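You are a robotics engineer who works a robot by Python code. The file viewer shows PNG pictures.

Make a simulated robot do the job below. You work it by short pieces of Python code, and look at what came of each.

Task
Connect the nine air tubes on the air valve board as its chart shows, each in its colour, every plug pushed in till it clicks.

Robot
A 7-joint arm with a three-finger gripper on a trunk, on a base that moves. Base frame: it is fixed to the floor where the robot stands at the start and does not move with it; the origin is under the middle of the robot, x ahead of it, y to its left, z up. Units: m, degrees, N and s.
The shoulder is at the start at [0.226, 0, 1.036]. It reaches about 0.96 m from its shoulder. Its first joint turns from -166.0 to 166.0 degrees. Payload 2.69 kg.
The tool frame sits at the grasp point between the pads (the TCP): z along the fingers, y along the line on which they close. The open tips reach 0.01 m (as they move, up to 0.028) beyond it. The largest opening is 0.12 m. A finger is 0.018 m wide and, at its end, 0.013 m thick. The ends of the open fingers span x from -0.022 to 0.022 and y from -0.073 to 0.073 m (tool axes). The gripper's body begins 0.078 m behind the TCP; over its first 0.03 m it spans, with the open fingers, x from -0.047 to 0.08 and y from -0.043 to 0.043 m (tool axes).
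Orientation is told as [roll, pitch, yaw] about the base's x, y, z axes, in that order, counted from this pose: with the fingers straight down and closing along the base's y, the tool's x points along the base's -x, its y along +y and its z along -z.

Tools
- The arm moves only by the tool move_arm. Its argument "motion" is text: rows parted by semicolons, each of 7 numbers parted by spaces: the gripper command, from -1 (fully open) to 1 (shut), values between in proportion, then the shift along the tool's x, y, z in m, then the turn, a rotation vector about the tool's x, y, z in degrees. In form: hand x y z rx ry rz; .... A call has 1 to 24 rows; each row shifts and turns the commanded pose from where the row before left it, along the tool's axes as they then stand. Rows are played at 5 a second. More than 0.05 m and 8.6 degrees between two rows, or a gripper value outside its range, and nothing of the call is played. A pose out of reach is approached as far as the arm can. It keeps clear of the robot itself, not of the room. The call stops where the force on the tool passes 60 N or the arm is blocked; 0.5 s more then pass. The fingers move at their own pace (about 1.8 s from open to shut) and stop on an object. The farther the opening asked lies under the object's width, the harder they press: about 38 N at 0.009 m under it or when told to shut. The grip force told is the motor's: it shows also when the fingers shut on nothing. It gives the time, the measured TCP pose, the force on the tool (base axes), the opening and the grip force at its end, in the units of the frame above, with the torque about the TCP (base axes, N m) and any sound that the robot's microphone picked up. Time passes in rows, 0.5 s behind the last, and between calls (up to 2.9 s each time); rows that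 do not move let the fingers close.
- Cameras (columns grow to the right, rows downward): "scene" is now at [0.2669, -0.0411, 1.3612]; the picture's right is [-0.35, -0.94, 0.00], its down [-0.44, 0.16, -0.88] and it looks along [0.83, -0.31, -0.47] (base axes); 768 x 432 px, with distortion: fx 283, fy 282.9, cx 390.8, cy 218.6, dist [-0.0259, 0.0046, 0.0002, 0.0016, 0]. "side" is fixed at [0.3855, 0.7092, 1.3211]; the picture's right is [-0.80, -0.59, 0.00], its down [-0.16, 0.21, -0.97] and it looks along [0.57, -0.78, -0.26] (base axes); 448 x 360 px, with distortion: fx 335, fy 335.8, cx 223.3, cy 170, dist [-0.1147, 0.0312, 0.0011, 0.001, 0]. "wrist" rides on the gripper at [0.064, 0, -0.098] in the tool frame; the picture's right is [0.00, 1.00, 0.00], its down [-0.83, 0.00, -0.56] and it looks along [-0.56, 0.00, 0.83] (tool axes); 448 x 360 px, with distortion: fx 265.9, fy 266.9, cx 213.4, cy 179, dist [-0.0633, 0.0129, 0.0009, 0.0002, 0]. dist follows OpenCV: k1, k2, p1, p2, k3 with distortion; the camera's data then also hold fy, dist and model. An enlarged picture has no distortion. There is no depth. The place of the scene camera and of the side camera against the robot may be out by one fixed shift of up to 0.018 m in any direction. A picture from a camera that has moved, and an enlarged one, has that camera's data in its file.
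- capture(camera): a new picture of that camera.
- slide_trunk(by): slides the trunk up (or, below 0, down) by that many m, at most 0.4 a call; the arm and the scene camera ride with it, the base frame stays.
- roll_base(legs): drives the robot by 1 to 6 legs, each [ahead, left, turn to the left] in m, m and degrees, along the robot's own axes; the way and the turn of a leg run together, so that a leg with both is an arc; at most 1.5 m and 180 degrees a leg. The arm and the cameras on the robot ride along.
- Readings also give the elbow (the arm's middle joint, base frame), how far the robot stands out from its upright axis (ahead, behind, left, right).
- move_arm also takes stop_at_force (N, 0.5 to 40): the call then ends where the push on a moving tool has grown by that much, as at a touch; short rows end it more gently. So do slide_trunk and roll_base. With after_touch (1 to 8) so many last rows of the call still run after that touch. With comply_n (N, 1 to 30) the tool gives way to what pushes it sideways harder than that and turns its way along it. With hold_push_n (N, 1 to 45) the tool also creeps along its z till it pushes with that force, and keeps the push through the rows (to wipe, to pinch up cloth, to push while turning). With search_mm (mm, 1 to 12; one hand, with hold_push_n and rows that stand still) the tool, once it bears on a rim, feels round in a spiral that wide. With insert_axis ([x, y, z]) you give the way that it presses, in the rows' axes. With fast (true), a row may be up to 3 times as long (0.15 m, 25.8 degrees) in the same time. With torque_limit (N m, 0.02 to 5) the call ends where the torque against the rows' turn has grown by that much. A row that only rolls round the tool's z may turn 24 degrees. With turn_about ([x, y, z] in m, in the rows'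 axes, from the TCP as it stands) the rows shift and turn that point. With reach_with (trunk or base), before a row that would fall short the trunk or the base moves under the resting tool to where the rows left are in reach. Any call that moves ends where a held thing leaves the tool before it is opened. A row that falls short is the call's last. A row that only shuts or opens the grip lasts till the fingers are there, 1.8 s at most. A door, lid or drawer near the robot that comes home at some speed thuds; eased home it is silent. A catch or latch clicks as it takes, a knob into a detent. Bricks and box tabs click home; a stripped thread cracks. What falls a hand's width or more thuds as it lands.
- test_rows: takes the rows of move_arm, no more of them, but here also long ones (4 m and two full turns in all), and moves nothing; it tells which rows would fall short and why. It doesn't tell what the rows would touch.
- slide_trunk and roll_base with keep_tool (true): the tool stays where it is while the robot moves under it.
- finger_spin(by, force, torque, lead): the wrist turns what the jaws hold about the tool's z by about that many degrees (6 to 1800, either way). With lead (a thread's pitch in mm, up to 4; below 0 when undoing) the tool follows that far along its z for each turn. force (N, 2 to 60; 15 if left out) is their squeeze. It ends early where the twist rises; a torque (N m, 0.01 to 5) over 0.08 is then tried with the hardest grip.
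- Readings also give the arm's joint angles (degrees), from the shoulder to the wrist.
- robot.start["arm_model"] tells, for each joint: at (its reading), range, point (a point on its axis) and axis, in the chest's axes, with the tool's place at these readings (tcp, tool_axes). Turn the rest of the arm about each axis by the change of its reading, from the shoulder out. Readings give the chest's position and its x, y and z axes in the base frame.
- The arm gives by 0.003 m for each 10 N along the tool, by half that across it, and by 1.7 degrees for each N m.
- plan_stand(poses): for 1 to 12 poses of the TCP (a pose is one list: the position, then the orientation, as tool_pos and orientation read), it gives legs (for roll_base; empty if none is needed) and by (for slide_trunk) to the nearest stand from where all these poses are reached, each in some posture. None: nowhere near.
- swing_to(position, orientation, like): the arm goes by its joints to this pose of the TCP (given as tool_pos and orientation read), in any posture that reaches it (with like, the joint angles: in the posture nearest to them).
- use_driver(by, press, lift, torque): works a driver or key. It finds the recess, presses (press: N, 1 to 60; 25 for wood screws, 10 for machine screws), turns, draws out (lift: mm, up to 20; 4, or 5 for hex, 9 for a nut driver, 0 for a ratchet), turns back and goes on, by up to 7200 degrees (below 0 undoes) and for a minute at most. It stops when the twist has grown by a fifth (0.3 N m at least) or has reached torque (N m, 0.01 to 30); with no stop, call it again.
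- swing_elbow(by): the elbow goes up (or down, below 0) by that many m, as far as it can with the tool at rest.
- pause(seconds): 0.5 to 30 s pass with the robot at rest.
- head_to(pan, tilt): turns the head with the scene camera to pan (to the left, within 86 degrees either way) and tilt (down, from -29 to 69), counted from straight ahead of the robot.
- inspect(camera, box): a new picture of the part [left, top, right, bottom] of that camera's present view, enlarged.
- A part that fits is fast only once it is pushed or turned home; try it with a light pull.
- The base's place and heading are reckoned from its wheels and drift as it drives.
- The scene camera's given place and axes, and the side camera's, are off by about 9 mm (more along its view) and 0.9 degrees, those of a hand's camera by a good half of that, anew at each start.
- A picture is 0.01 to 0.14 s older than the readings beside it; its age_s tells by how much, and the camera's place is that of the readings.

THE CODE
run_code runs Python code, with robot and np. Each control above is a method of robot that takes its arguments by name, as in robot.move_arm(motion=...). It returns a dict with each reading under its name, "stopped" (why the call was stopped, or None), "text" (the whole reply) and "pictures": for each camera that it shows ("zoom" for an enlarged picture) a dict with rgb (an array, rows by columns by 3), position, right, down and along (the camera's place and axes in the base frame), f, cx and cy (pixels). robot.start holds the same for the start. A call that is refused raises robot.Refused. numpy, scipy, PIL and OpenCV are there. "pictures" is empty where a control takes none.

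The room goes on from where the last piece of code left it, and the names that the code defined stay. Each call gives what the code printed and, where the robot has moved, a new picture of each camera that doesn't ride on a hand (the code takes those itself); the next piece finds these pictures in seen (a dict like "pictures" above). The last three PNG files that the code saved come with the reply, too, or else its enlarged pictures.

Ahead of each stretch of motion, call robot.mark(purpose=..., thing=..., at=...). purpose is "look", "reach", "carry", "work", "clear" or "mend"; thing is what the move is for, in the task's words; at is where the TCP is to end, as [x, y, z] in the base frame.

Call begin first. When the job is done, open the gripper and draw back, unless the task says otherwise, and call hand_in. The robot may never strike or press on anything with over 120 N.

Request:
begin()

```text
The code runs in /workdir/runs/start0.
t: 0.0
tool_pos: [0.4728, -0.3527, 1.0011]
orientation: [0.0, 0.0, -0.1]
contact_force: [-0.9, 0.8, -0.6]
ft_torque: [-0.03, 0.01, 0.01]
width: 0.1201
gripper_force: 0.1
joint angles: [-3.7, 108.6, 72.2, 109.2, 66.3, 99.7, 69.5]
elbow: [0.5661, -0.0125, 1.1606]
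trunk travel left (down, up): [-0.613, 0.0]
robot x, y, heading: [0.0011, -0.0027, 0.1]
stands out: [0.637, 0.306, 0.306, 0.435]
chest position: [0.1258, 0.0011, 1.0374]
chest axes: [[1.0, 0.0, 0.0], [0.0, 1.0, 0.0], [0.0, 0.0, 1.0]]
head pan, tilt: [-20.3, 28.1]
at 0 s; pictures: scene, side
```

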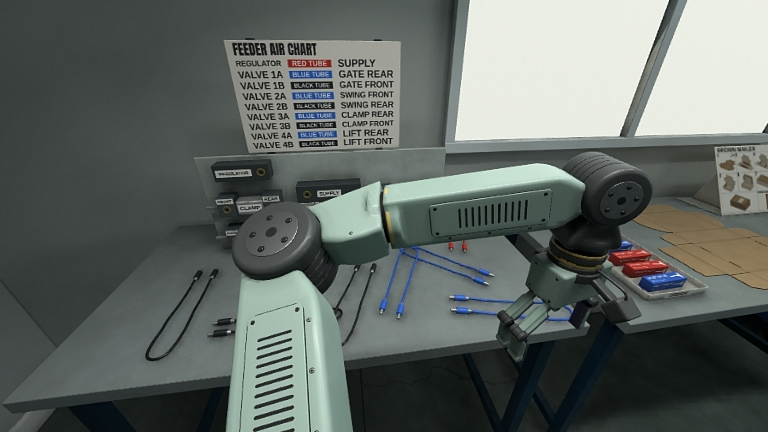

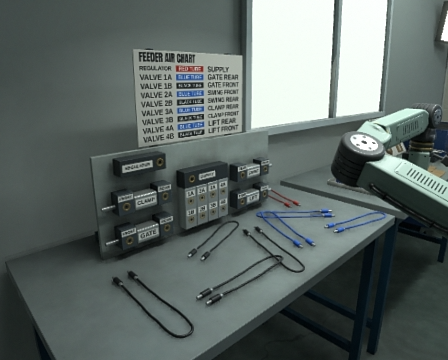

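```python
print(robot.start.keys())
for k,v in robot.start.items():
    if k not in('pictures',): print(k,v)
for k,p in robot.start['pictures'].items():
    print(k,{a:b for a,b in p.items() if a!='rgb'})
r=robot.inspect(camera='scene',box=[215,30,415,160])
r=robot.inspect(camera='side',box=[85,135,285,265])
r=robot.inspect(camera='side',box=[100,180,400,345])
print({a:b for a,b in r['pictures']['zoom'].items() if a!='rgb'}, r['pictures']['zoom']['rgb'].shape)
```

```text
dict_keys(['stopped', 'text', 't', 'tool_pos', 'orientation', 'contact_force', 'ft_torque', 'width', 'gripper_force', 'joint angles', 'elbow', 'trunk travel left (down, up)', 'robot x, y, heading', 'stands out', 'chest position', 'chest axes', 'head pan, tilt', 'pictures', 'arm_model'])
stopped None
text t: 0.0
tool_pos: [0.4728, -0.3527, 1.0011]
orientation: [0.0, 0.0, -0.1]
contact_force: [-0.9, 0.8, -0.6]
ft_torque: [-0.03, 0.01, 0.01]
width: 0.1201
gripper_force: 0.1
joint angles: [-3.7, 108.6, 72.2, 109.2, 66.3, 99.7, 69.5]
elbow: [0.5661, -0.0125, 1.1606]
trunk travel left (down, up): [-0.613, 0.0]
robot x, y, heading: [0.0011, -0.0027, 0.1]
stands out: [0.637, 0.306, 0.306, 0.435]
chest position: [0.1258, 0.0011, 1.0374]
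chest axes: [[1.0, 0.0, 0.0], [0.0, 1.0, 0.0], [0.0, 0.0, 1.0]]
head pan, tilt: [-20.3, 28.1]
t 0.0
tool_pos [0.4728, -0.3527, 1.0011]
orientation [0.0, 0.0, -0.1]
contact_force [-0.9, 0.8, -0.6]
ft_torque [-0.03, 0.01, 0.01]
width 0.1201
gripper_force 0.1
joint angles [-3.7, 108.6, 72.2, 109.2, 66.3, 99.7, 69.5]
elbow [0.5661, -0.0125, 1.1606]
trunk travel left (down, up) [-0.613, 0.0]
robot x, y, heading [0.0011, -0.0027, 0.1]
stands out [0.637, 0.306, 0.306, 0.435]
chest position [0.1258, 0.0011, 1.0374]
chest axes [[1.0, 0.0, 0.0], [0.0, 1.0, 0.0], [0.0, 0.0, 1.0]]
head pan, tilt [-20.3, 28.1]
arm_model {'at': [-3.71, 108.55, 72.24, 109.22, 66.33, 99.69, 69.54], 'range': [[-164.0, 164.0], [-66.0, 124.0], [-147.0, 147.0], [2.0, 147.0], [-164.0, 164.0], [-115.0, 115.0], [-172.0, 172.0]], 'point': [[0.1, 0.0, 0.1], [0.1, 0.0, 0.0], [0.2022, 0.0066, 0.0344], [0.4393, -0.0117, 0.1248], [0.4307, -0.1271, 0.1581], [0.3464, -0.3532, 0.1993], [0.3464, -0.3532, 0.1293]], 'axis': [[0.0, 0.0, -1.0], [0.0647, -0.9979, 0.0], [0.946, 0.0613, 0.3182], [0.3221, -0.2847, -0.9029], [-0.3446, -0.9235, 0.1683], [0.9369, -0.3496, 0.0], [0.0, 0.0001, -1.0]], 'slides': [False, False, False, False, False, False, False], 'tcp': [0.3464, -0.3532, -0.0361], 'tool_axes': [[-1.0, 0.0, 0.0], [0.0, 1.0, 0.0001], [0.0, 0.0001, -1.0]]}
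scene {'position': array([ 0.2669, -0.0411,  1.3612]), 'right': array([-0.3475, -0.9377,  0.    ]), 'down': array([-0.4422,  0.1639, -0.8818]), 'along': array([ 0.8268, -0.3064, -0.4716]), 'f': 283.0, 'cx': 390.8, 'cy': 218.6, 'fy': 282.9, 'dist': array([-0.0259,  0.0046,  0.0002,  0.0016,  0.    ]), 'model': 'radial', 'age_s': 0.022}
wrist {'position': array([ 0.4086, -0.3542,  1.097 ]), 'right': array([-3.9e-03,  1.0e+00,  4.0e-04]), 'down': array([0.8312, 0.003 , 0.5558]), 'along': array([ 0.5558,  0.0025, -0.8312]), 'f': 265.9, 'cx': 213.4, 'cy': 179.0, 'fy': 266.9, 'dist': array([-0.0633,  0.0129,  0.0009,  0.0002,  0.    ]), 'model': 'radial', 'age_s': 0.03}
side {'position': array([0.3855, 0.7092, 1.3211]), 'right': array([-0.8045, -0.594 ,  0.    ]), 'down': array([-0.1553,  0.2103, -0.9652]), 'along': array([ 0.5733, -0.7765, -0.2614]), 'f': 335.0, 'cx': 223.3, 'cy': 170.0, 'fy': 335.8, 'dist': array([-0.1147,  0.0312,  0.0011,  0.001 ,  0.    ]), 'model': 'radial', 'age_s': 0.087}
{'position': array([0.3855, 0.7092, 1.3211]), 'right': array([-0.8045, -0.594 ,  0.    ]), 'down': array([-0.1553,  0.2103, -0.9652]), 'along': array([ 0.5733, -0.7765, -0.2614]), 'f': 474.4, 'cx': 182.9, 'cy': 66.1, 'age_s': 0.087} (358, 448, 3)
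at 0 s; pictures: 002_zoom.png, 003_zoom.png, 004_zoom.png
```

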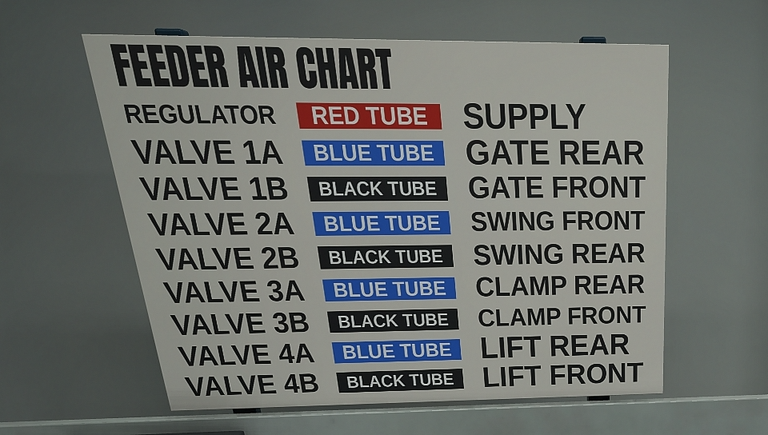

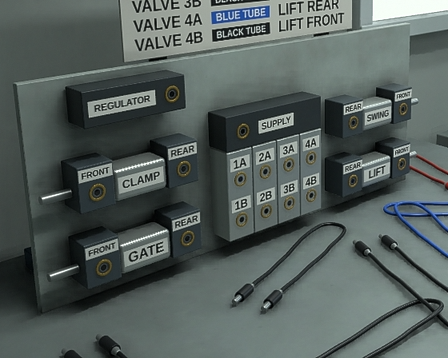

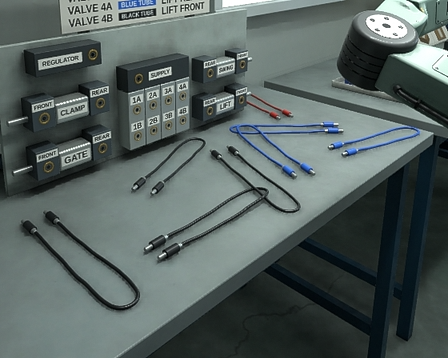

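```python
import cv2, os
from PIL import Image
def save(rgb,name,scale=1):
    im=Image.fromarray(np.asarray(rgb).astype(np.uint8))
    if scale!=1: im=im.resize((int(im.width*scale),int(im.height*scale)),Image.LANCZOS)
    im.save(name)
r=robot.inspect(camera='side',box=[240,175,400,260]); z1=r['pictures']['zoom']
r=robot.inspect(camera='scene',box=[360,220,600,340]); z2=r['pictures']['zoom']
w=robot.capture(camera='wrist')
print(w['pictures'].keys())
save(z1['rgb'],'a.png',2);save(z2['rgb'],'b.png',1.3);save(w['pictures']['wrist']['rgb'],'c.png',2)
```

```text
dict_keys(['wrist'])
at 0 s; pictures: a.png, b.png, c.png
```

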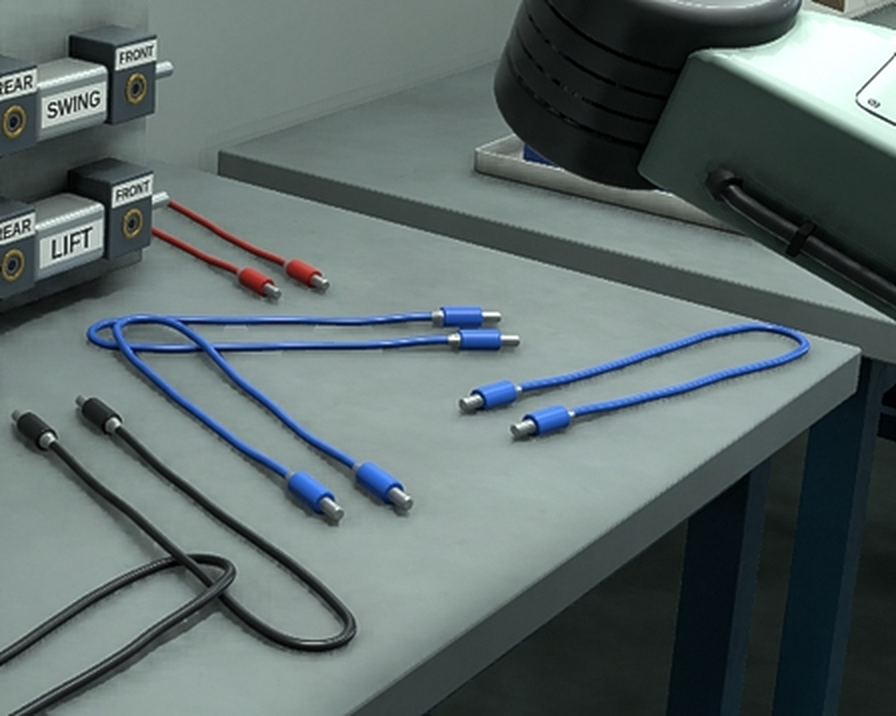

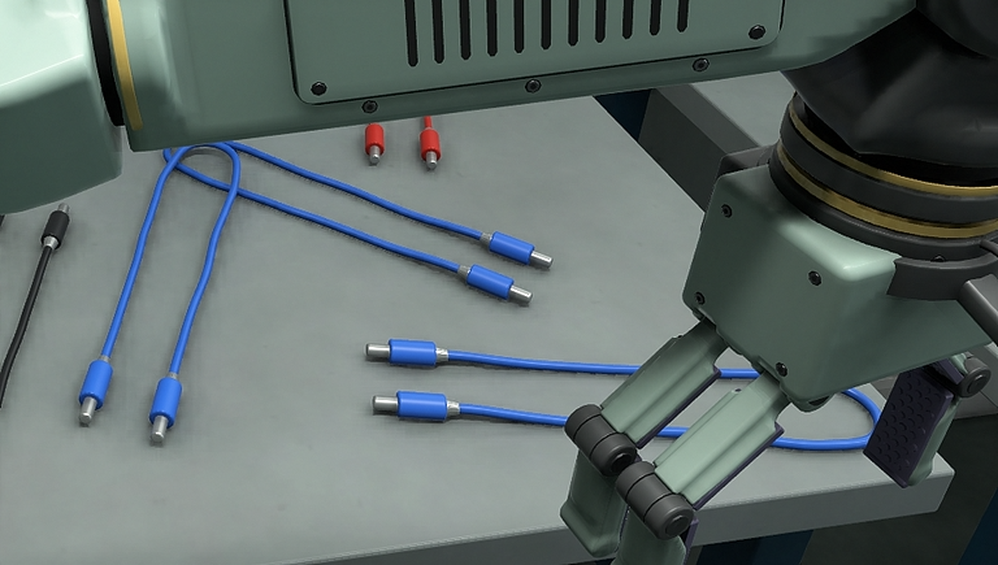

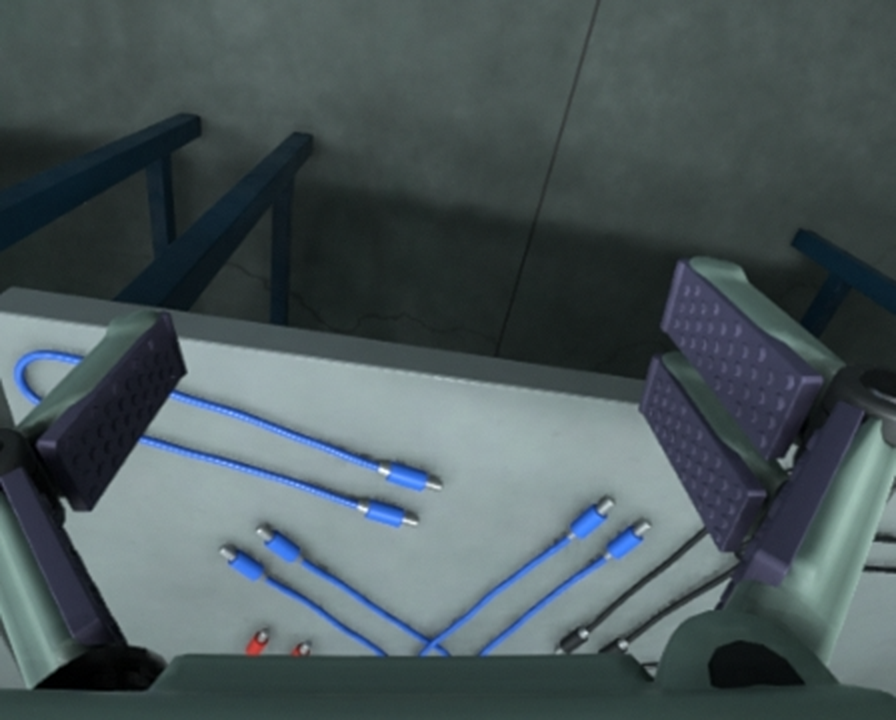

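```python
z1=robot.inspect(camera='side',box=[0,180,224,360])['pictures']['zoom']
z2=robot.inspect(camera='scene',box=[120,140,400,380])['pictures']['zoom']
z3=robot.inspect(camera='side',box=[220,140,330,228])['pictures']['zoom']
save(z1['rgb'],'a.png',2);save(z2['rgb'],'b.png',1.3);save(z3['rgb'],'c.png',2)
```

```text
at 0 s; pictures: a.png, b.png, c.png
```

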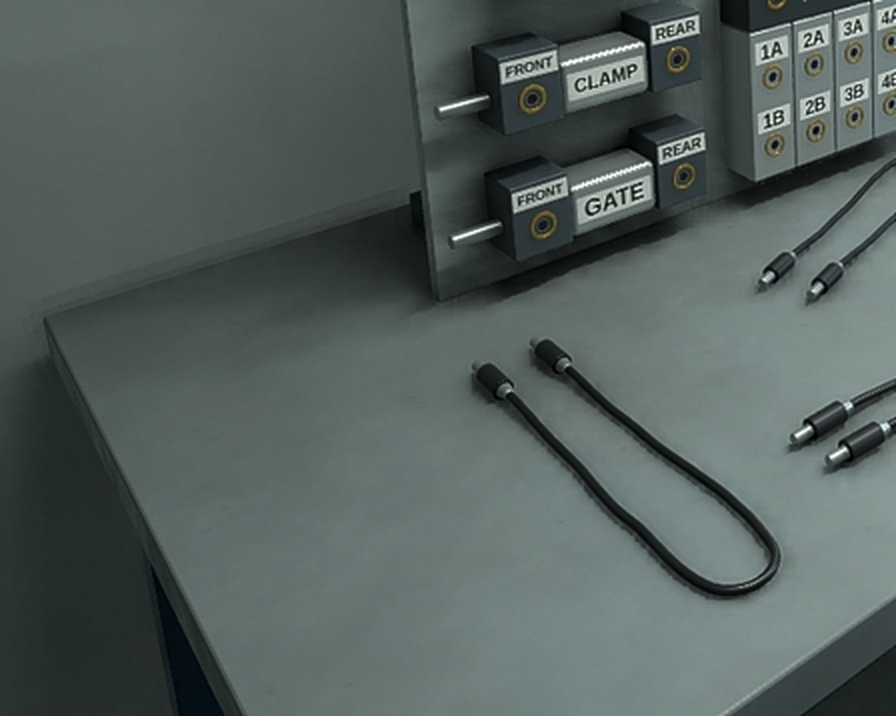

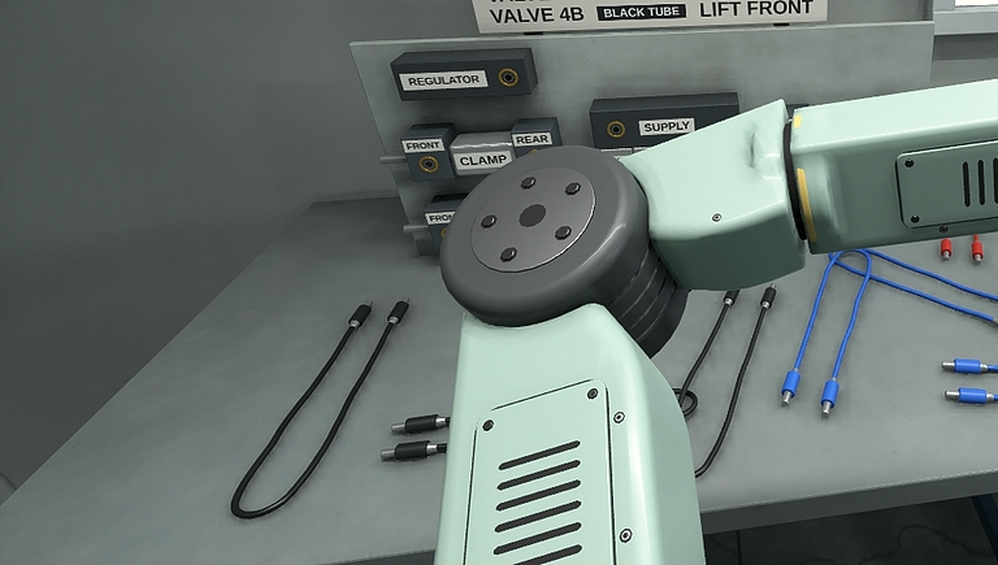

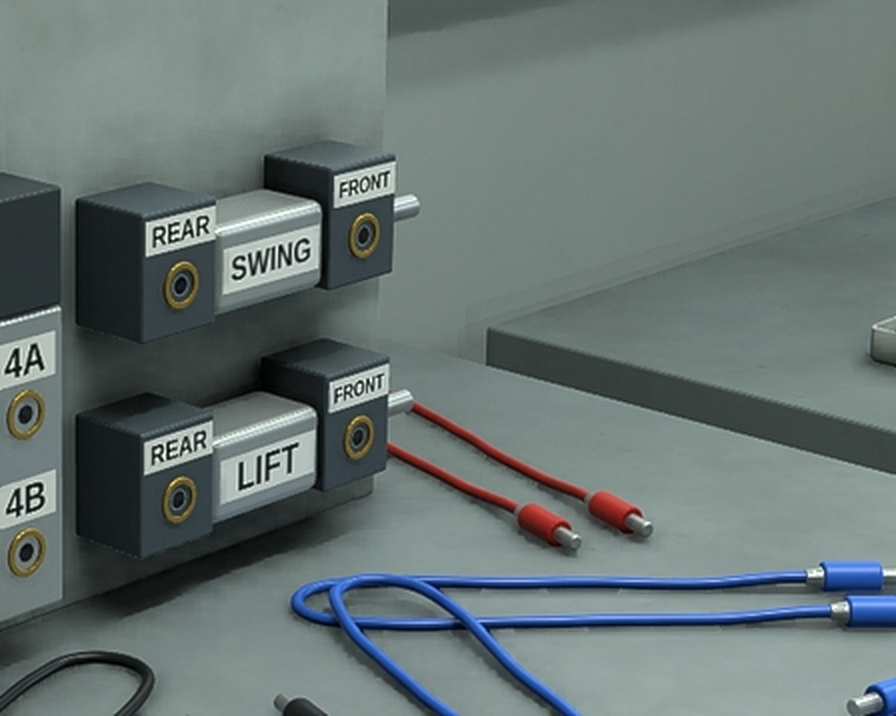

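```python
def ray(p,u,v):
    fx=p['f'];fy=p.get('fy',fx)
    if 'dist' in p and p['dist'] is not None:
        K=np.array([[fx,0,p['cx']],[0,fy,p['cy']],[0,0,1.]])
        x,y=cv2.undistortPointsIter(np.array([[[u,v]]],float),K,np.array(p['dist'],float),None,None,(3,50,1e-10))[0,0]
    else: x,y=(u-p['cx'])/fx,(v-p['cy'])/fy
    d=np.array(p['right'])*x+np.array(p['down'])*y+np.array(p['along'])
    return np.array(p['position'],float),d/np.linalg.norm(d)
def proj(p,X):
    X=np.atleast_2d(X)-np.array(p['position'])
    x=X@np.array(p['right']);y=X@np.array(p['down']);z=X@np.array(p['along'])
    x=x/z;y=y/z
    if 'dist' in p:
        k1,k2,p1,p2,k3=p['dist'];r2=x*x+y*y;s=1+k1*r2+k2*r2*r2+k3*r2**3
        x,y=x*s+2*p1*x*y+p2*(r2+2*x*x),y*s+p1*(r2+2*y*y)+2*p2*x*y
    return np.stack([p['f']*x+p['cx'],p.get('fy',p['f'])*y+p['cy']],1)
def tri(rays):
    A=np.zeros((3,3));b=np.zeros(3)
    for o,d in rays:
        M=np.eye(3)-np.outer(d,d);A+=M;b+=M@o
    X=np.linalg.solve(A,b)
    return X,[round(float(np.linalg.norm(np.cross(X-o,d))),4) for o,d in rays]
def onz(r,z):
    o,d=r;return o+d*(z-o[2])/d[2]
np.set_printoptions(precision=4,suppress=True,linewidth=150)
S0=robot.start['pictures']
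zs_b=robot.inspect(camera='side',box=[240,175,400,260])['pictures']['zoom']   # shown x2
zc_b=robot.inspect(camera='scene',box=[360,220,600,340])['pictures']['zoom']  # shown x1.3
W0=w['pictures']['wrist']
def R2(p,u,v,s): return ray(p,(u+0.5)/s-0.5,(v+0.5)/s-0.5)
pts={'b1a':((309,493),(96,382),(628,540)),'b1b':((379,484),(166,400),(590,520)),
 'b2a':((462,317),(511,248),(243,565)),'b2b':((481,341),(490,282),(283,547)),
 'b3a':((492,396),(412,353),(385,513)),'b3b':((546,421),(422,405),(406,476)),
 'ra':((255,281),(374,137),None),'rb':((303,273),(430,140),None)}
for k,(a,b,c) in pts.items():
    rs=[R2(zs_b,*a,2),R2(zc_b,*b,1.3)]
    print(k,'side+scene',*tri(rs))
    if c: 
        print('   scene+wrist',*tri([rs[1],R2(W0,*c,2)]),' side+wrist',*tri([rs[0],R2(W0,*c,2)]))
# ports
for k,a,b in [('reg',(z1,),None)][:0]: pass
zb=robot.inspect(camera='side',box=[85,135,285,265])['pictures']['zoom']
for k,a,b in [('reg',(172,94),(508,77)),('supply',(243,131),(615,129)),('clampF',(98,191),(428,164))]:
    print(k,*tri([R2(zb,*a,1),R2(z2,*b,1.3)]))
```

```text
b1a side+scene [ 0.7734 -0.2086  0.819 ] [0.0049, 0.0049]
   scene+wrist [ 0.7502 -0.2     0.8435] [0.0051, 0.0051]  side+wrist [ 0.7632 -0.1907  0.8261] [0.0011, 0.0011]
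b1b side+scene [ 0.7446 -0.2442  0.8188] [0.0049, 0.0049]
   scene+wrist [ 0.7236 -0.2343  0.8441] [0.0038, 0.0038]  side+wrist [ 0.7361 -0.2267  0.8264] [0.0023, 0.0023]
b2a side+scene [ 0.7993 -0.5381  0.8148] [0.0032, 0.0032]
   scene+wrist [ 0.7508 -0.4906  0.864 ] [0.0041, 0.0041]  side+wrist [ 0.7876 -0.5038  0.8297] [0.0037, 0.0037]
b2b side+scene [ 0.7719 -0.5002  0.8156] [0.0036, 0.0036]
   scene+wrist [ 0.7252 -0.4558  0.8663] [0.0036, 0.0036]  side+wrist [ 0.7608 -0.466   0.831 ] [0.0041, 0.0041]
b3a side+scene [ 0.7327 -0.4116  0.8153] [0.0026, 0.0026]
   scene+wrist [ 0.6973 -0.3825  0.8573] [0.0022, 0.0022]  side+wrist [ 0.7242 -0.3842  0.8283] [0.003, 0.003]
b3b side+scene [ 0.691  -0.3921  0.8164] [0.0027, 0.0027]
   scene+wrist [ 0.6622 -0.3672  0.8556] [0.0012, 0.0012]  side+wrist [ 0.6844 -0.3676  0.8283] [0.0033, 0.0033]
ra side+scene [ 0.9589 -0.5191  0.8146] [0.0051, 0.0051]
rb side+scene [ 0.9376 -0.5601  0.8144] [0.006, 0.006]
reg [1.1178 0.0407 1.0916] [0.009, 0.009]
supply [ 1.0946 -0.0752  1.0144] [0.0084, 0.0084]
clampF [1.1373 0.1593 0.9828] [0.0088, 0.0088]
at 0 s; pictures: 011_zoom.png, 012_zoom.png, 013_zoom.png
```

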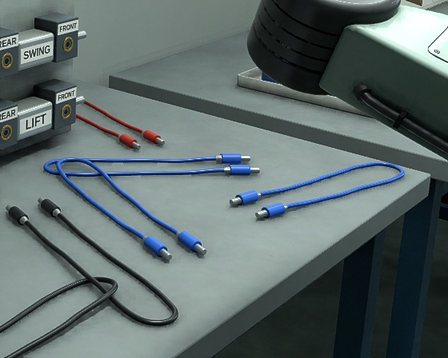

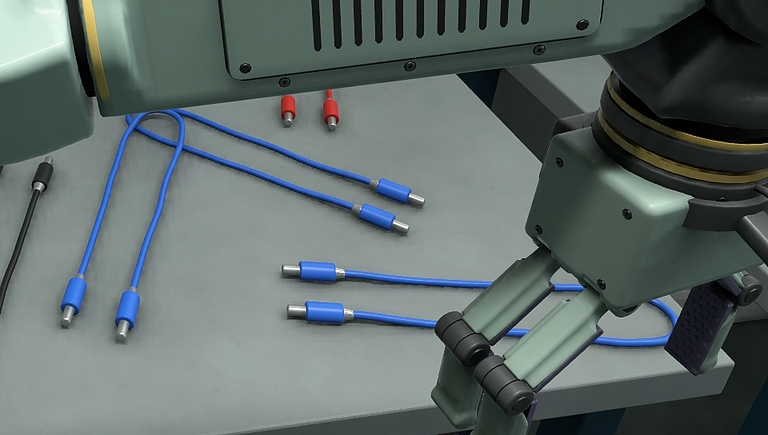

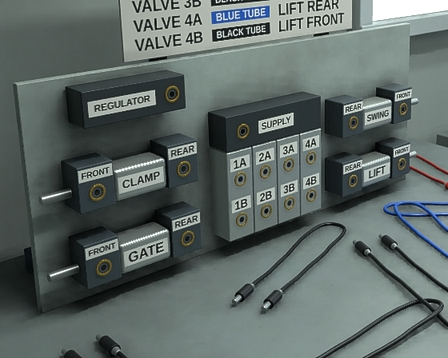

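```python
import time
sd=S0['side'];sc=S0['scene']
for k,(u,v) in {'FR corner':(394,217),'back left':(5,261),'left edge':(48,358),'front edge':(215,352)}.items(): print('side',k,onz(ray(sd,u,v),0.807))
for k,(u,v) in {'FL':(2,403),'FR':(589,326),'BL':(175,227),'mid':(300,369)}.items(): print('scene',k,onz(ray(sc,u,v),0.807))
# top view from side cam
def topview(p,z,xr=(0.5,1.45),yr=(-0.85,0.6),res=0.0013):
    xs=np.arange(xr[1],xr[0],-res);ys=np.arange(yr[1],yr[0],-res)
    X,Y=np.meshgrid(xs,ys,indexing='ij')
    P=np.stack([X,Y,np.full_like(X,z)],-1).reshape(-1,3)
    uv=proj(p,P).reshape(*X.shape,2).astype(np.float32)
    im=cv2.remap(np.ascontiguousarray(p['rgb']).astype(np.uint8),uv[...,0],uv[...,1],cv2.INTER_CUBIC)
    for x in np.arange(np.ceil(xr[0]*10)/10,xr[1],0.1):
        r_=int((xr[1]-x)/res);cv2.line(im,(0,r_),(12,r_),(255,255,0),1);cv2.putText(im,f'{x:.1f}',(14,r_+4),0,0.4,(255,255,0),1)
        for y in np.arange(np.ceil(yr[0]*10)/10,yr[1],0.1):
            cv2.circle(im,(int((yr[1]-y)/res),r_),1,(255,255,0),-1)
    for y in np.arange(np.ceil(yr[0]*10)/10,yr[1],0.1):
        c=int((yr[1]-y)/res);cv2.line(im,(c,0),(c,12),(255,255,0),1);cv2.putText(im,f'{y:.1f}',(c-12,24),0,0.4,(255,255,0),1)
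    return im
save(topview(sd,0.812),'a.png');save(topview(sc,0.812),'b.png')
```

```text
side FR corner [ 0.5507 -0.6495  0.807 ]
side back left [1.4223 0.4162 0.807 ]
side left edge [0.9569 0.5132 0.807 ]
side front edge [0.7109 0.2964 0.807 ]
scene FL [0.7981 0.5551 0.807 ]
scene FR [ 0.5478 -0.6616  0.807 ]
scene BL [1.4721 0.4333 0.807 ]
scene mid [0.6786 0.0095 0.807 ]
at 0 s; pictures: a.png, b.png
```

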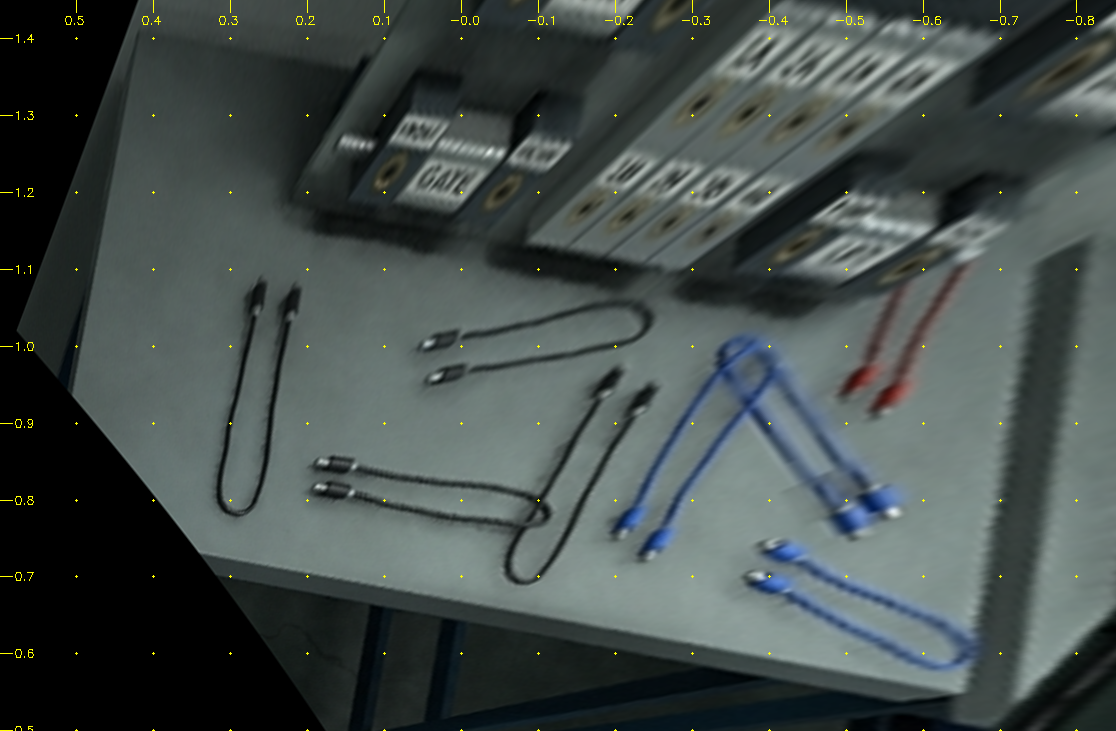

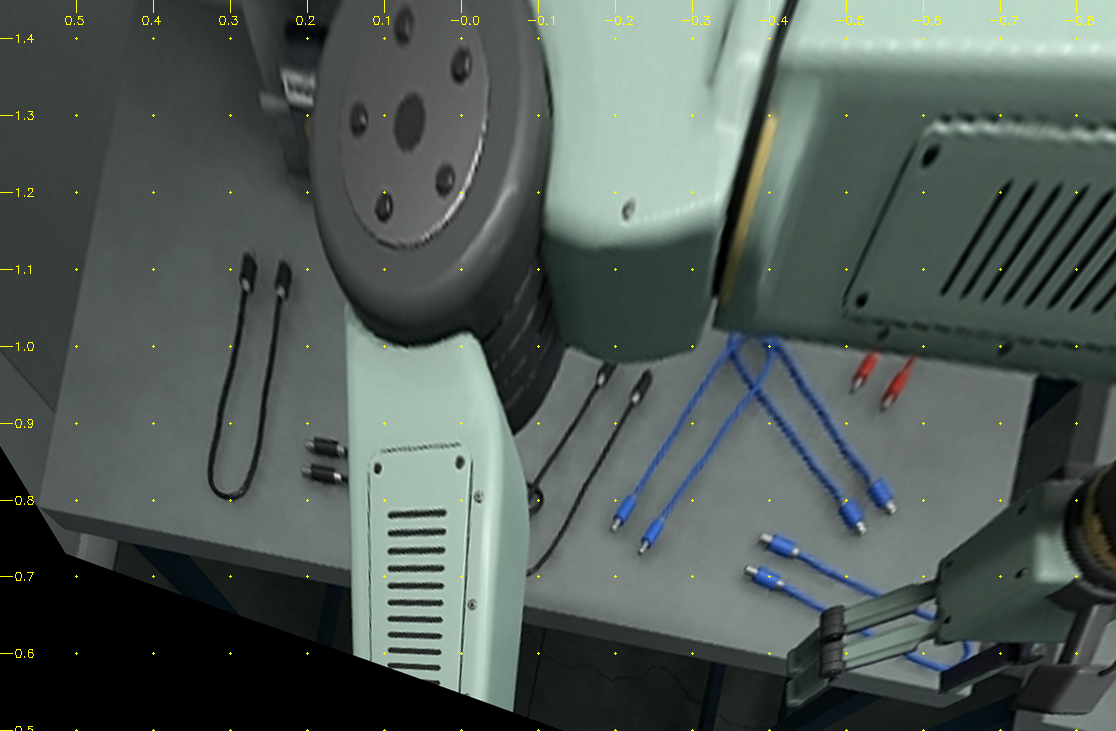

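```python
from scipy.spatial.transform import Rotation as Rot
from scipy.optimize import least_squares
AM=robot.start['arm_model']
Q0=np.array(AM['at']);PT=np.array(AM['point']);AX=np.array(AM['axis']);AX/=np.linalg.norm(AX,axis=1)[:,None]
RNG=np.array(AM['range']);TCP0=np.array(AM['tcp']);TA0=np.array(AM['tool_axes']).T
R0=np.diag([-1.,1,-1])
def ori2R(o): return Rot.from_euler('xyz',o,degrees=True).as_matrix()@R0
def R2ori(R): return Rot.from_matrix(R@R0.T).as_euler('xyz',degrees=True)
def fk(q):
    R=np.eye(3);t=np.zeros(3);pts=[]
    for i in range(7):
        pts.append(R@PT[i]+t)
        Ri=Rot.from_rotvec(AX[i]*np.radians(q[i]-Q0[i])).as_matrix()
        t=t+R@(PT[i]-Ri@PT[i]);R=R@Ri
    return R@TCP0+t,R@TA0,np.array(pts)
def ik(p,R,q0,ez=None,wq=1e-4):
    def f(q):
        P,Rr,pts=fk(q)
        e=[(P-p)*10,Rot.from_matrix(Rr@R.T).as_rotvec()*3,(q-q0)*wq]
        if ez is not None: e.append([(pts[3][2]-ez)*0.3])
        return np.concatenate(e)
    s=least_squares(f,np.clip(q0,RNG[:,0]+1,RNG[:,1]-1),bounds=(RNG[:,0],RNG[:,1]))
    P,Rr,pts=fk(s.x)
    return s.x,np.linalg.norm(P-p),np.degrees(np.linalg.norm(Rot.from_matrix(Rr@R.T).as_rotvec())),pts
def Rz(a): return Rot.from_euler('z',a,degrees=True).as_matrix()
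def chest_of(bx,by,h,z=1.0374): return np.array([bx,by,z])+Rz(h)@np.array([0.125,0,0]),Rz(h)
poses={'GF':([1.10,0.16,0.91],-11),'CF':([1.10,0.16,1.0],-11),'REG':([1.08,0.04,1.11],-11),'1B':([1.06,-0.07,0.91],-11),'LF':([0.99,-0.43,0.91],-11),'SF':([0.99,-0.43,1.0],-11),
'K1':([1.06,0.27,0.84],-8),'K2':([0.98,0.02,0.84],100),'K3':([0.83,0.16,0.84],88),'K4':([0.94,-0.22,0.84],-28),'B1':([0.76,-0.22,0.84],150),'B2':([0.79,-0.52,0.84],-143),'B3':([0.71,-0.4,0.84],65),'R':([0.95,-0.54,0.84],150)}
for stand in [(0.23,0.04,-11.3),(0.26,0.14,-11.3)]:
  c,Rc=chest_of(*stand)
  for name,qq in [('same',np.array([-30,115,60,80,55,95,140.])),('flip',np.array([-30,115,60,80,-125,-95,-40.]))]:
    print(stand,name)
    for k,(p,y) in poses.items():
        best=None
        for j7 in (-150,-50,50,150):
            q0=qq.copy();q0[6]=j7
            q,ep,er,pts=ik(Rc.T@(np.array(p)-c),Rc.T@ori2R([0,-20,y]),q0,ez=0.13)
            sc_=ep*100+er+abs(q[6]-qq[6])*1e-4
            if best is None or sc_<best[0]: best=(sc_,q,ep,er,pts)
        _,q,ep,er,pts=best
        print('  ',k,np.round(q),round(ep,4),round(er,1),'elbow',np.round(Rc@pts[3]+c,2))
print(robot.test_rows(motion='-1 -0.1 0.2 0 0 0 0'))
```

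```text
(0.23, 0.04, -11.3) same
   GF [-67. 111. 102.  78.  70.  63. 172.] 0.0 0.0 elbow [0.67 0.26 1.16]
   CF [-66. 106.  83.  72.  79.  82. 172.] 0.0001 0.0 elbow [0.68 0.26 1.14]
   REG [-55. 109.  68.  71.  85.  97. 159.] 0.0 0.0 elbow [0.72 0.21 1.17]
   1B [-54. 112.  97.  94.  82.  67. 138.] 0.0 0.0 elbow [0.72 0.2  1.17]
   LF [ -4. 113. 107.  72.  81.  73. 113.] 0.0 0.0 elbow [ 0.78 -0.08  1.17]
   SF [ -4. 111.  92.  66.  87.  87. 118.] 0.0 0.0 elbow [ 0.78 -0.08  1.17]
   K1 [ -71.  118.  125.   79.   49.   46. -172.] 0.0 0.0 elbow [0.64 0.26 1.19]
   K2 [-49. 113. 110.  93.  77.  88.  30.] 0.0 0.0 elbow [0.74 0.17 1.17]
   K3 [-86. 112.  97. 127.  90.  86.  41.] 0.0 0.0 elbow [0.57 0.31 1.17]
   K4 [-43. 112. 102. 113.  91.  59. 124.] 0.0 0.0 elbow [0.75 0.14 1.17]
   B1 [  77.  112. -102.  113.  -58.   85.   46.] 0.0 0.0 elbow [ 0.49 -0.34  1.17]
   B2 [   7.  113.  121.   74.   37.   63. -108.] 0.0 0.0 elbow [ 0.76 -0.14  1.16]
   B3 [  6. 113. 107.  99.  71.  91.   5.] 0.0 0.0 elbow [ 0.76 -0.14  1.17]
   R [ 28.  91.  81.  11.  92. 104. -22.] 0.0552 8.0 elbow [ 0.7  -0.26  1.05]
(0.23, 0.04, -11.3) flip
   GF [ -67.  112.  104.   78. -112.  -62.   -7.] 0.0 0.0 elbow [0.67 0.25 1.17]
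   CF [ -66.  111.   90.   71. -108.  -77.   -7.] 0.0 0.0 elbow [0.67 0.25 1.17]
   REG [-55. 109.  68.  71. -95. -97. -21.] 0.0 0.0 elbow [0.72 0.21 1.17]
   1B [-54. 112.  97.  94. -98. -67. -42.] 0.0 0.0 elbow [0.72 0.2  1.17]
   LF [ -4. 113. 107.  72. -99. -73. -67.] 0.0 0.0 elbow [ 0.78 -0.08  1.17]
   SF [ -4. 111.  92.  66. -93. -87. -62.] 0.0 0.0 elbow [ 0.78 -0.08  1.17]
   K1 [ -74.  113.  118.   79. -122.  -50.    4.] 0.0 0.0 elbow [0.63 0.28 1.17]
   K2 [ -49.  113.  110.   93. -103.  -88. -150.] 0.0 0.0 elbow [0.74 0.17 1.17]
   K3 [ -86.  112.   97.  127.  -90.  -86. -138.] 0.0 0.0 elbow [0.57 0.31 1.17]
   K4 [-43. 112. 102. 113. -89. -59. -56.] 0.0 0.0 elbow [0.75 0.14 1.17]
   B1 [ -32.  112.  102.  113. -124.  -83.  127.] 0.0 0.0 elbow [0.78 0.08 1.17]
   B2 [   7.  114.  121.   74. -143.  -63.   72.] 0.0 0.0 elbow [ 0.76 -0.14  1.16]
   B3 [   9.  120.  115.   99. -116.  -84. -172.] 0.0001 0.0 elbow [ 0.74 -0.15  1.2 ]
   R [  29.   90.   70.   11.  -77. -105.  158.] 0.0553 8.1 elbow [ 0.7  -0.26  1.05]
(0.26, 0.14, -11.3) same
   GF [-66. 112.  98.  91.  77.  64. 155.] 0.0 0.0 elbow [0.71 0.35 1.17]
   CF [-65. 111.  84.  86.  78.  78. 157.] 0.0 0.0 elbow [0.71 0.35 1.17]
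   REG [-49. 109.  67.  79.  86.  99. 146.] 0.0 0.0 elbow [0.77 0.28 1.17]
   1B [-44. 112.  96.  97.  85.  70. 125.] 0.0 0.0 elbow [0.78 0.25 1.17]
   LF [ 16. 113. 121.  54.  71.  72. 116.] 0.0 0.0 elbow [ 0.77 -0.08  1.16]
   SF [ 16. 112. 104.  45.  82.  86. 121.] 0.0 0.0 elbow [ 0.76 -0.09  1.17]
   K1 [-77. 113. 108.  96.  75.  52. 161.] 0.0 0.0 elbow [0.65 0.39 1.17]
   K2 [-39. 113. 109.  95.  74.  90.  19.] 0.0 0.0 elbow [0.79 0.22 1.17]
   K3 [-75. 112.  95. 134.  86.  90.  24.] 0.0 0.0 elbow [0.66 0.38 1.17]
   K4 [-28. 112. 103. 108.  91.  62. 114.] 0.0 0.0 elbow [0.81 0.16 1.17]
   B1 [-15. 112. 105. 104.  53.  81. -59.] 0.0 0.0 elbow [0.82 0.09 1.17]
   B2 [ 32. 114. 147.  51.  11.  65. -99.] 0.0 0.0 elbow [ 0.72 -0.15  1.16]
   B3 [ 26. 113. 117.  79.  64.  90.  10.] 0.0 0.0 elbow [ 0.73 -0.13  1.17]
   R [ 35.  91.  74.  11.  97.  99. -29.] 0.0891 13.2 elbow [ 0.71 -0.19  1.05]
(0.26, 0.14, -11.3) flip
   GF [ -66.  112.   98.   91. -103.  -64.  -25.] 0.0 0.0 elbow [0.71 0.35 1.17]
   CF [ -65.  111.   84.   86. -102.  -78.  -23.] 0.0 0.0 elbow [0.71 0.35 1.17]
   REG [-49. 109.  67.  79. -94. -99. -34.] 0.0 0.0 elbow [0.77 0.28 1.17]
   1B [-44. 112.  96.  97. -95. -70. -55.] 0.0 0.0 elbow [0.78 0.25 1.17]
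   LF [  16.  114.  122.   54. -110.  -72.  -64.] 0.0 0.0 elbow [ 0.77 -0.08  1.16]
   SF [ 16. 112. 104.  45. -98. -86. -59.] 0.0 0.0 elbow [ 0.76 -0.09  1.17]
   K1 [ -77.  113.  108.   96. -105.  -52.  -19.] 0.0 0.0 elbow [0.65 0.39 1.17]
   K2 [ -39.  113.  109.   95. -106.  -90. -161.] 0.0 0.0 elbow [0.79 0.22 1.17]
   K3 [ -75.  112.   95.  134.  -94.  -90. -156.] 0.0 0.0 elbow [0.66 0.38 1.17]
   K4 [-28. 112. 103. 108. -89. -62. -66.] 0.0 0.0 elbow [0.81 0.16 1.17]
   B1 [ -15.  112.  105.  104. -127.  -81.  121.] 0.0 0.0 elbow [0.82 0.09 1.17]
   B2 [  30.  113.  142.   51. -164.  -66.   79.] 0.0 0.0 elbow [ 0.72 -0.15  1.15]
   B3 [  25.  113.  117.   79. -116.  -90. -170.] 0.0 0.0 elbow [ 0.73 -0.13  1.17]
   R [  35.   90.   60.   11.  -69. -100.  152.] 0.0891 13.2 elbow [ 0.71 -0.19  1.05]
{'stopped': None, 'text': 'every row is in reach', 'every row is in reach': '', 'pictures': {}}
at 0 s; pictures: scene, side
```

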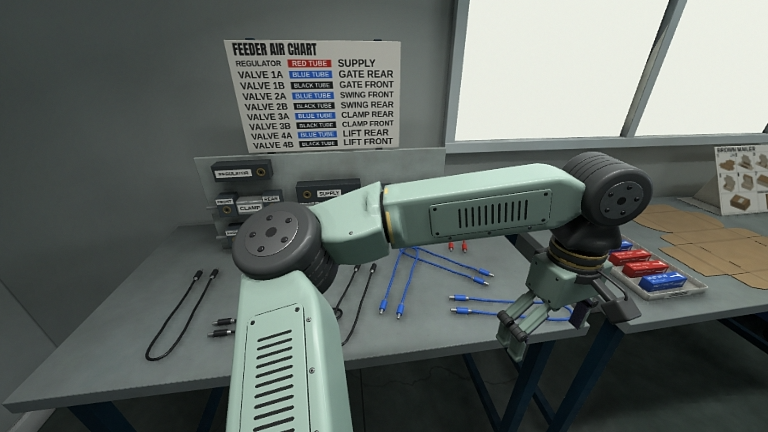

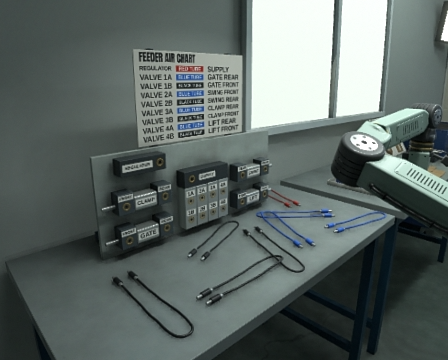

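```python
def show(r,keys=('t','tool_pos','orientation','contact_force','ft_torque','width','gripper_force','joint angles','elbow')):
    print('stopped:',r['stopped'],'|',' | '.join(f"{k}: {r[k]}" for k in keys if k in r))
    for ln in r['text'].split('\n'):
        if ln.split(':')[0] not in ('t','tool_pos','orientation','contact_force','ft_torque','width','gripper_force','joint angles','elbow','trunk travel left (down, up)','robot x, y, heading','stands out','chest position','chest axes','head pan, tilt'): print('   >',ln)
robot.mark(purpose='reach',thing='air valve board and tubes',at=[0.68,-0.33,1.0])
r=robot.roll_base(legs=[[0.276,0.141,-11.4]])
show(r);print(r['robot x, y, heading'],r['chest position'])
robot.mark(purpose='look',thing='air tubes',at=r['tool_pos'])
r=robot.head_to(pan=-12,tilt=38)
show(r); last=r
```

```text
stopped: None | t: 2.4 | tool_pos: [0.6857, -0.3181, 0.9997] | orientation: [0.0, 0.0, -10.8] | contact_force: [-0.1, 0.9, 0.0] | ft_torque: [0.01, 0.01, 0.04] | width: 0.1201 | gripper_force: 0.1 | joint angles: [-3.7, 108.6, 72.2, 109.2, 66.3, 99.7, 69.5] | elbow: [0.8434, -0.0002, 1.1586]
[0.292, 0.1191, -11.0] [0.4112, 0.0925, 1.0363]
stopped: None | t: 3.5 | tool_pos: [0.686, -0.318, 0.9999] | orientation: [0.0, 0.0, -10.8] | contact_force: [0.0, 0.6, -0.3] | ft_torque: [-0.01, 0.0, 0.02] | width: 0.1201 | gripper_force: 0.0 | joint angles: [-3.7, 108.6, 72.2, 109.2, 66.3, 99.7, 69.5] | elbow: [0.8425, -0.0006, 1.1616]
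at 4 s; pictures: scene, side
```

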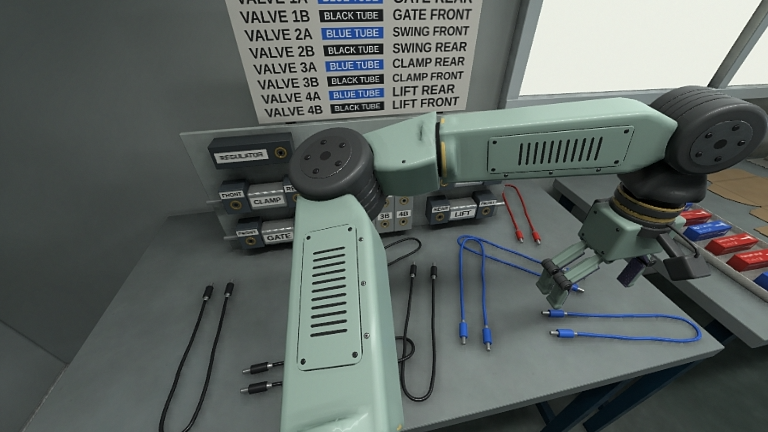

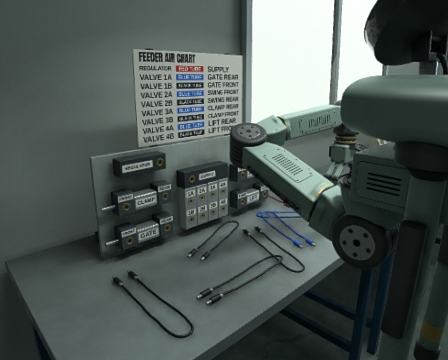

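```python
S1=seen
za=robot.inspect(camera='scene',box=[370,150,570,265])['pictures']['zoom']
zb1=robot.inspect(camera='scene',box=[150,125,330,260])['pictures']['zoom']
W1=robot.capture(camera='wrist')['pictures']['wrist']
save(za['rgb'],'a.png',1.5);save(zb1['rgb'],'b.png',1.5);save(W1['rgb'],'c.png',2)
```

```text
at 4 s; pictures: a.png, b.png, c.png
```

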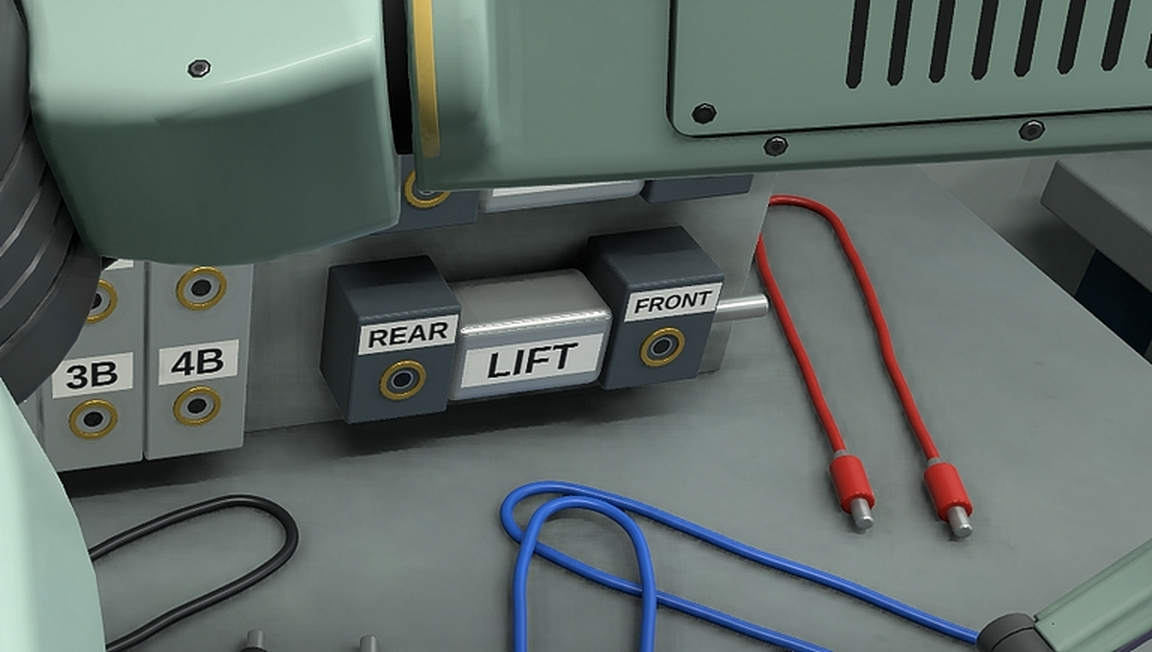

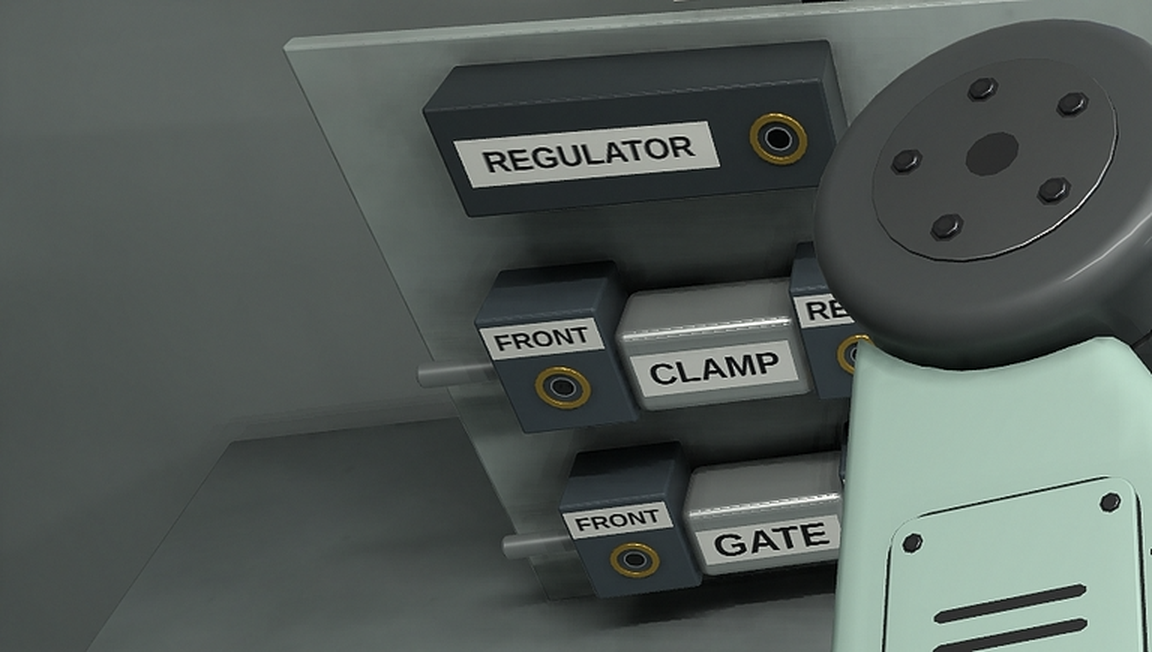

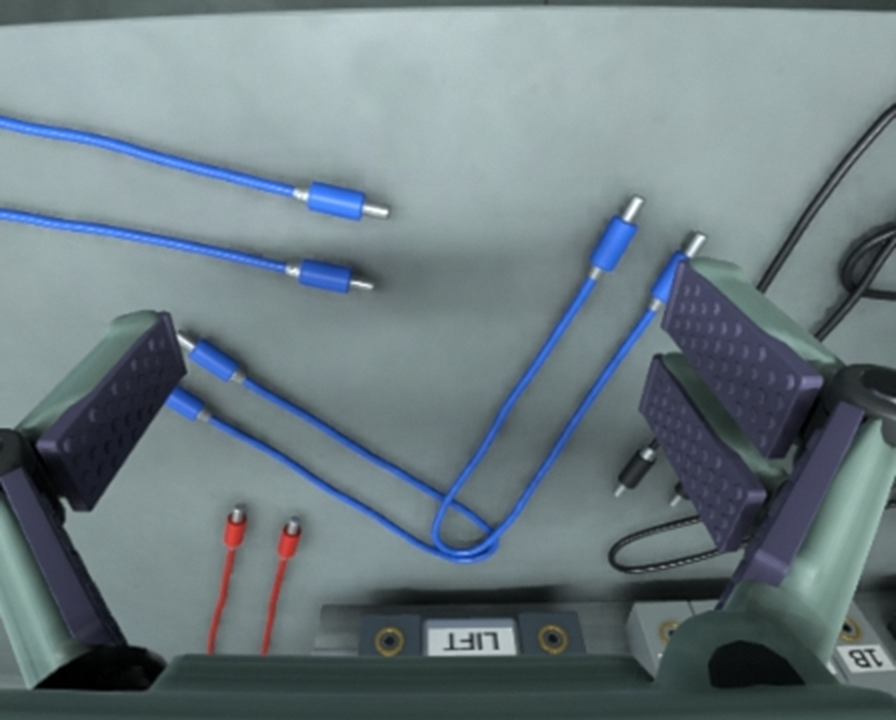

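```python
a=robot.inspect(camera='scene',box=[520,150,768,330])['pictures']['zoom']
b=robot.inspect(camera='side',box=[0,150,130,290])['pictures']['zoom']
save(a['rgb'],'a.png',1.5);save(b['rgb'],'b.png',2)
im=np.clip((S0['scene']['rgb']/255.)**0.55*255,0,255)
save(im,'c.png',1.8)
```

```text
at 4 s; pictures: a.png, b.png, c.png
```

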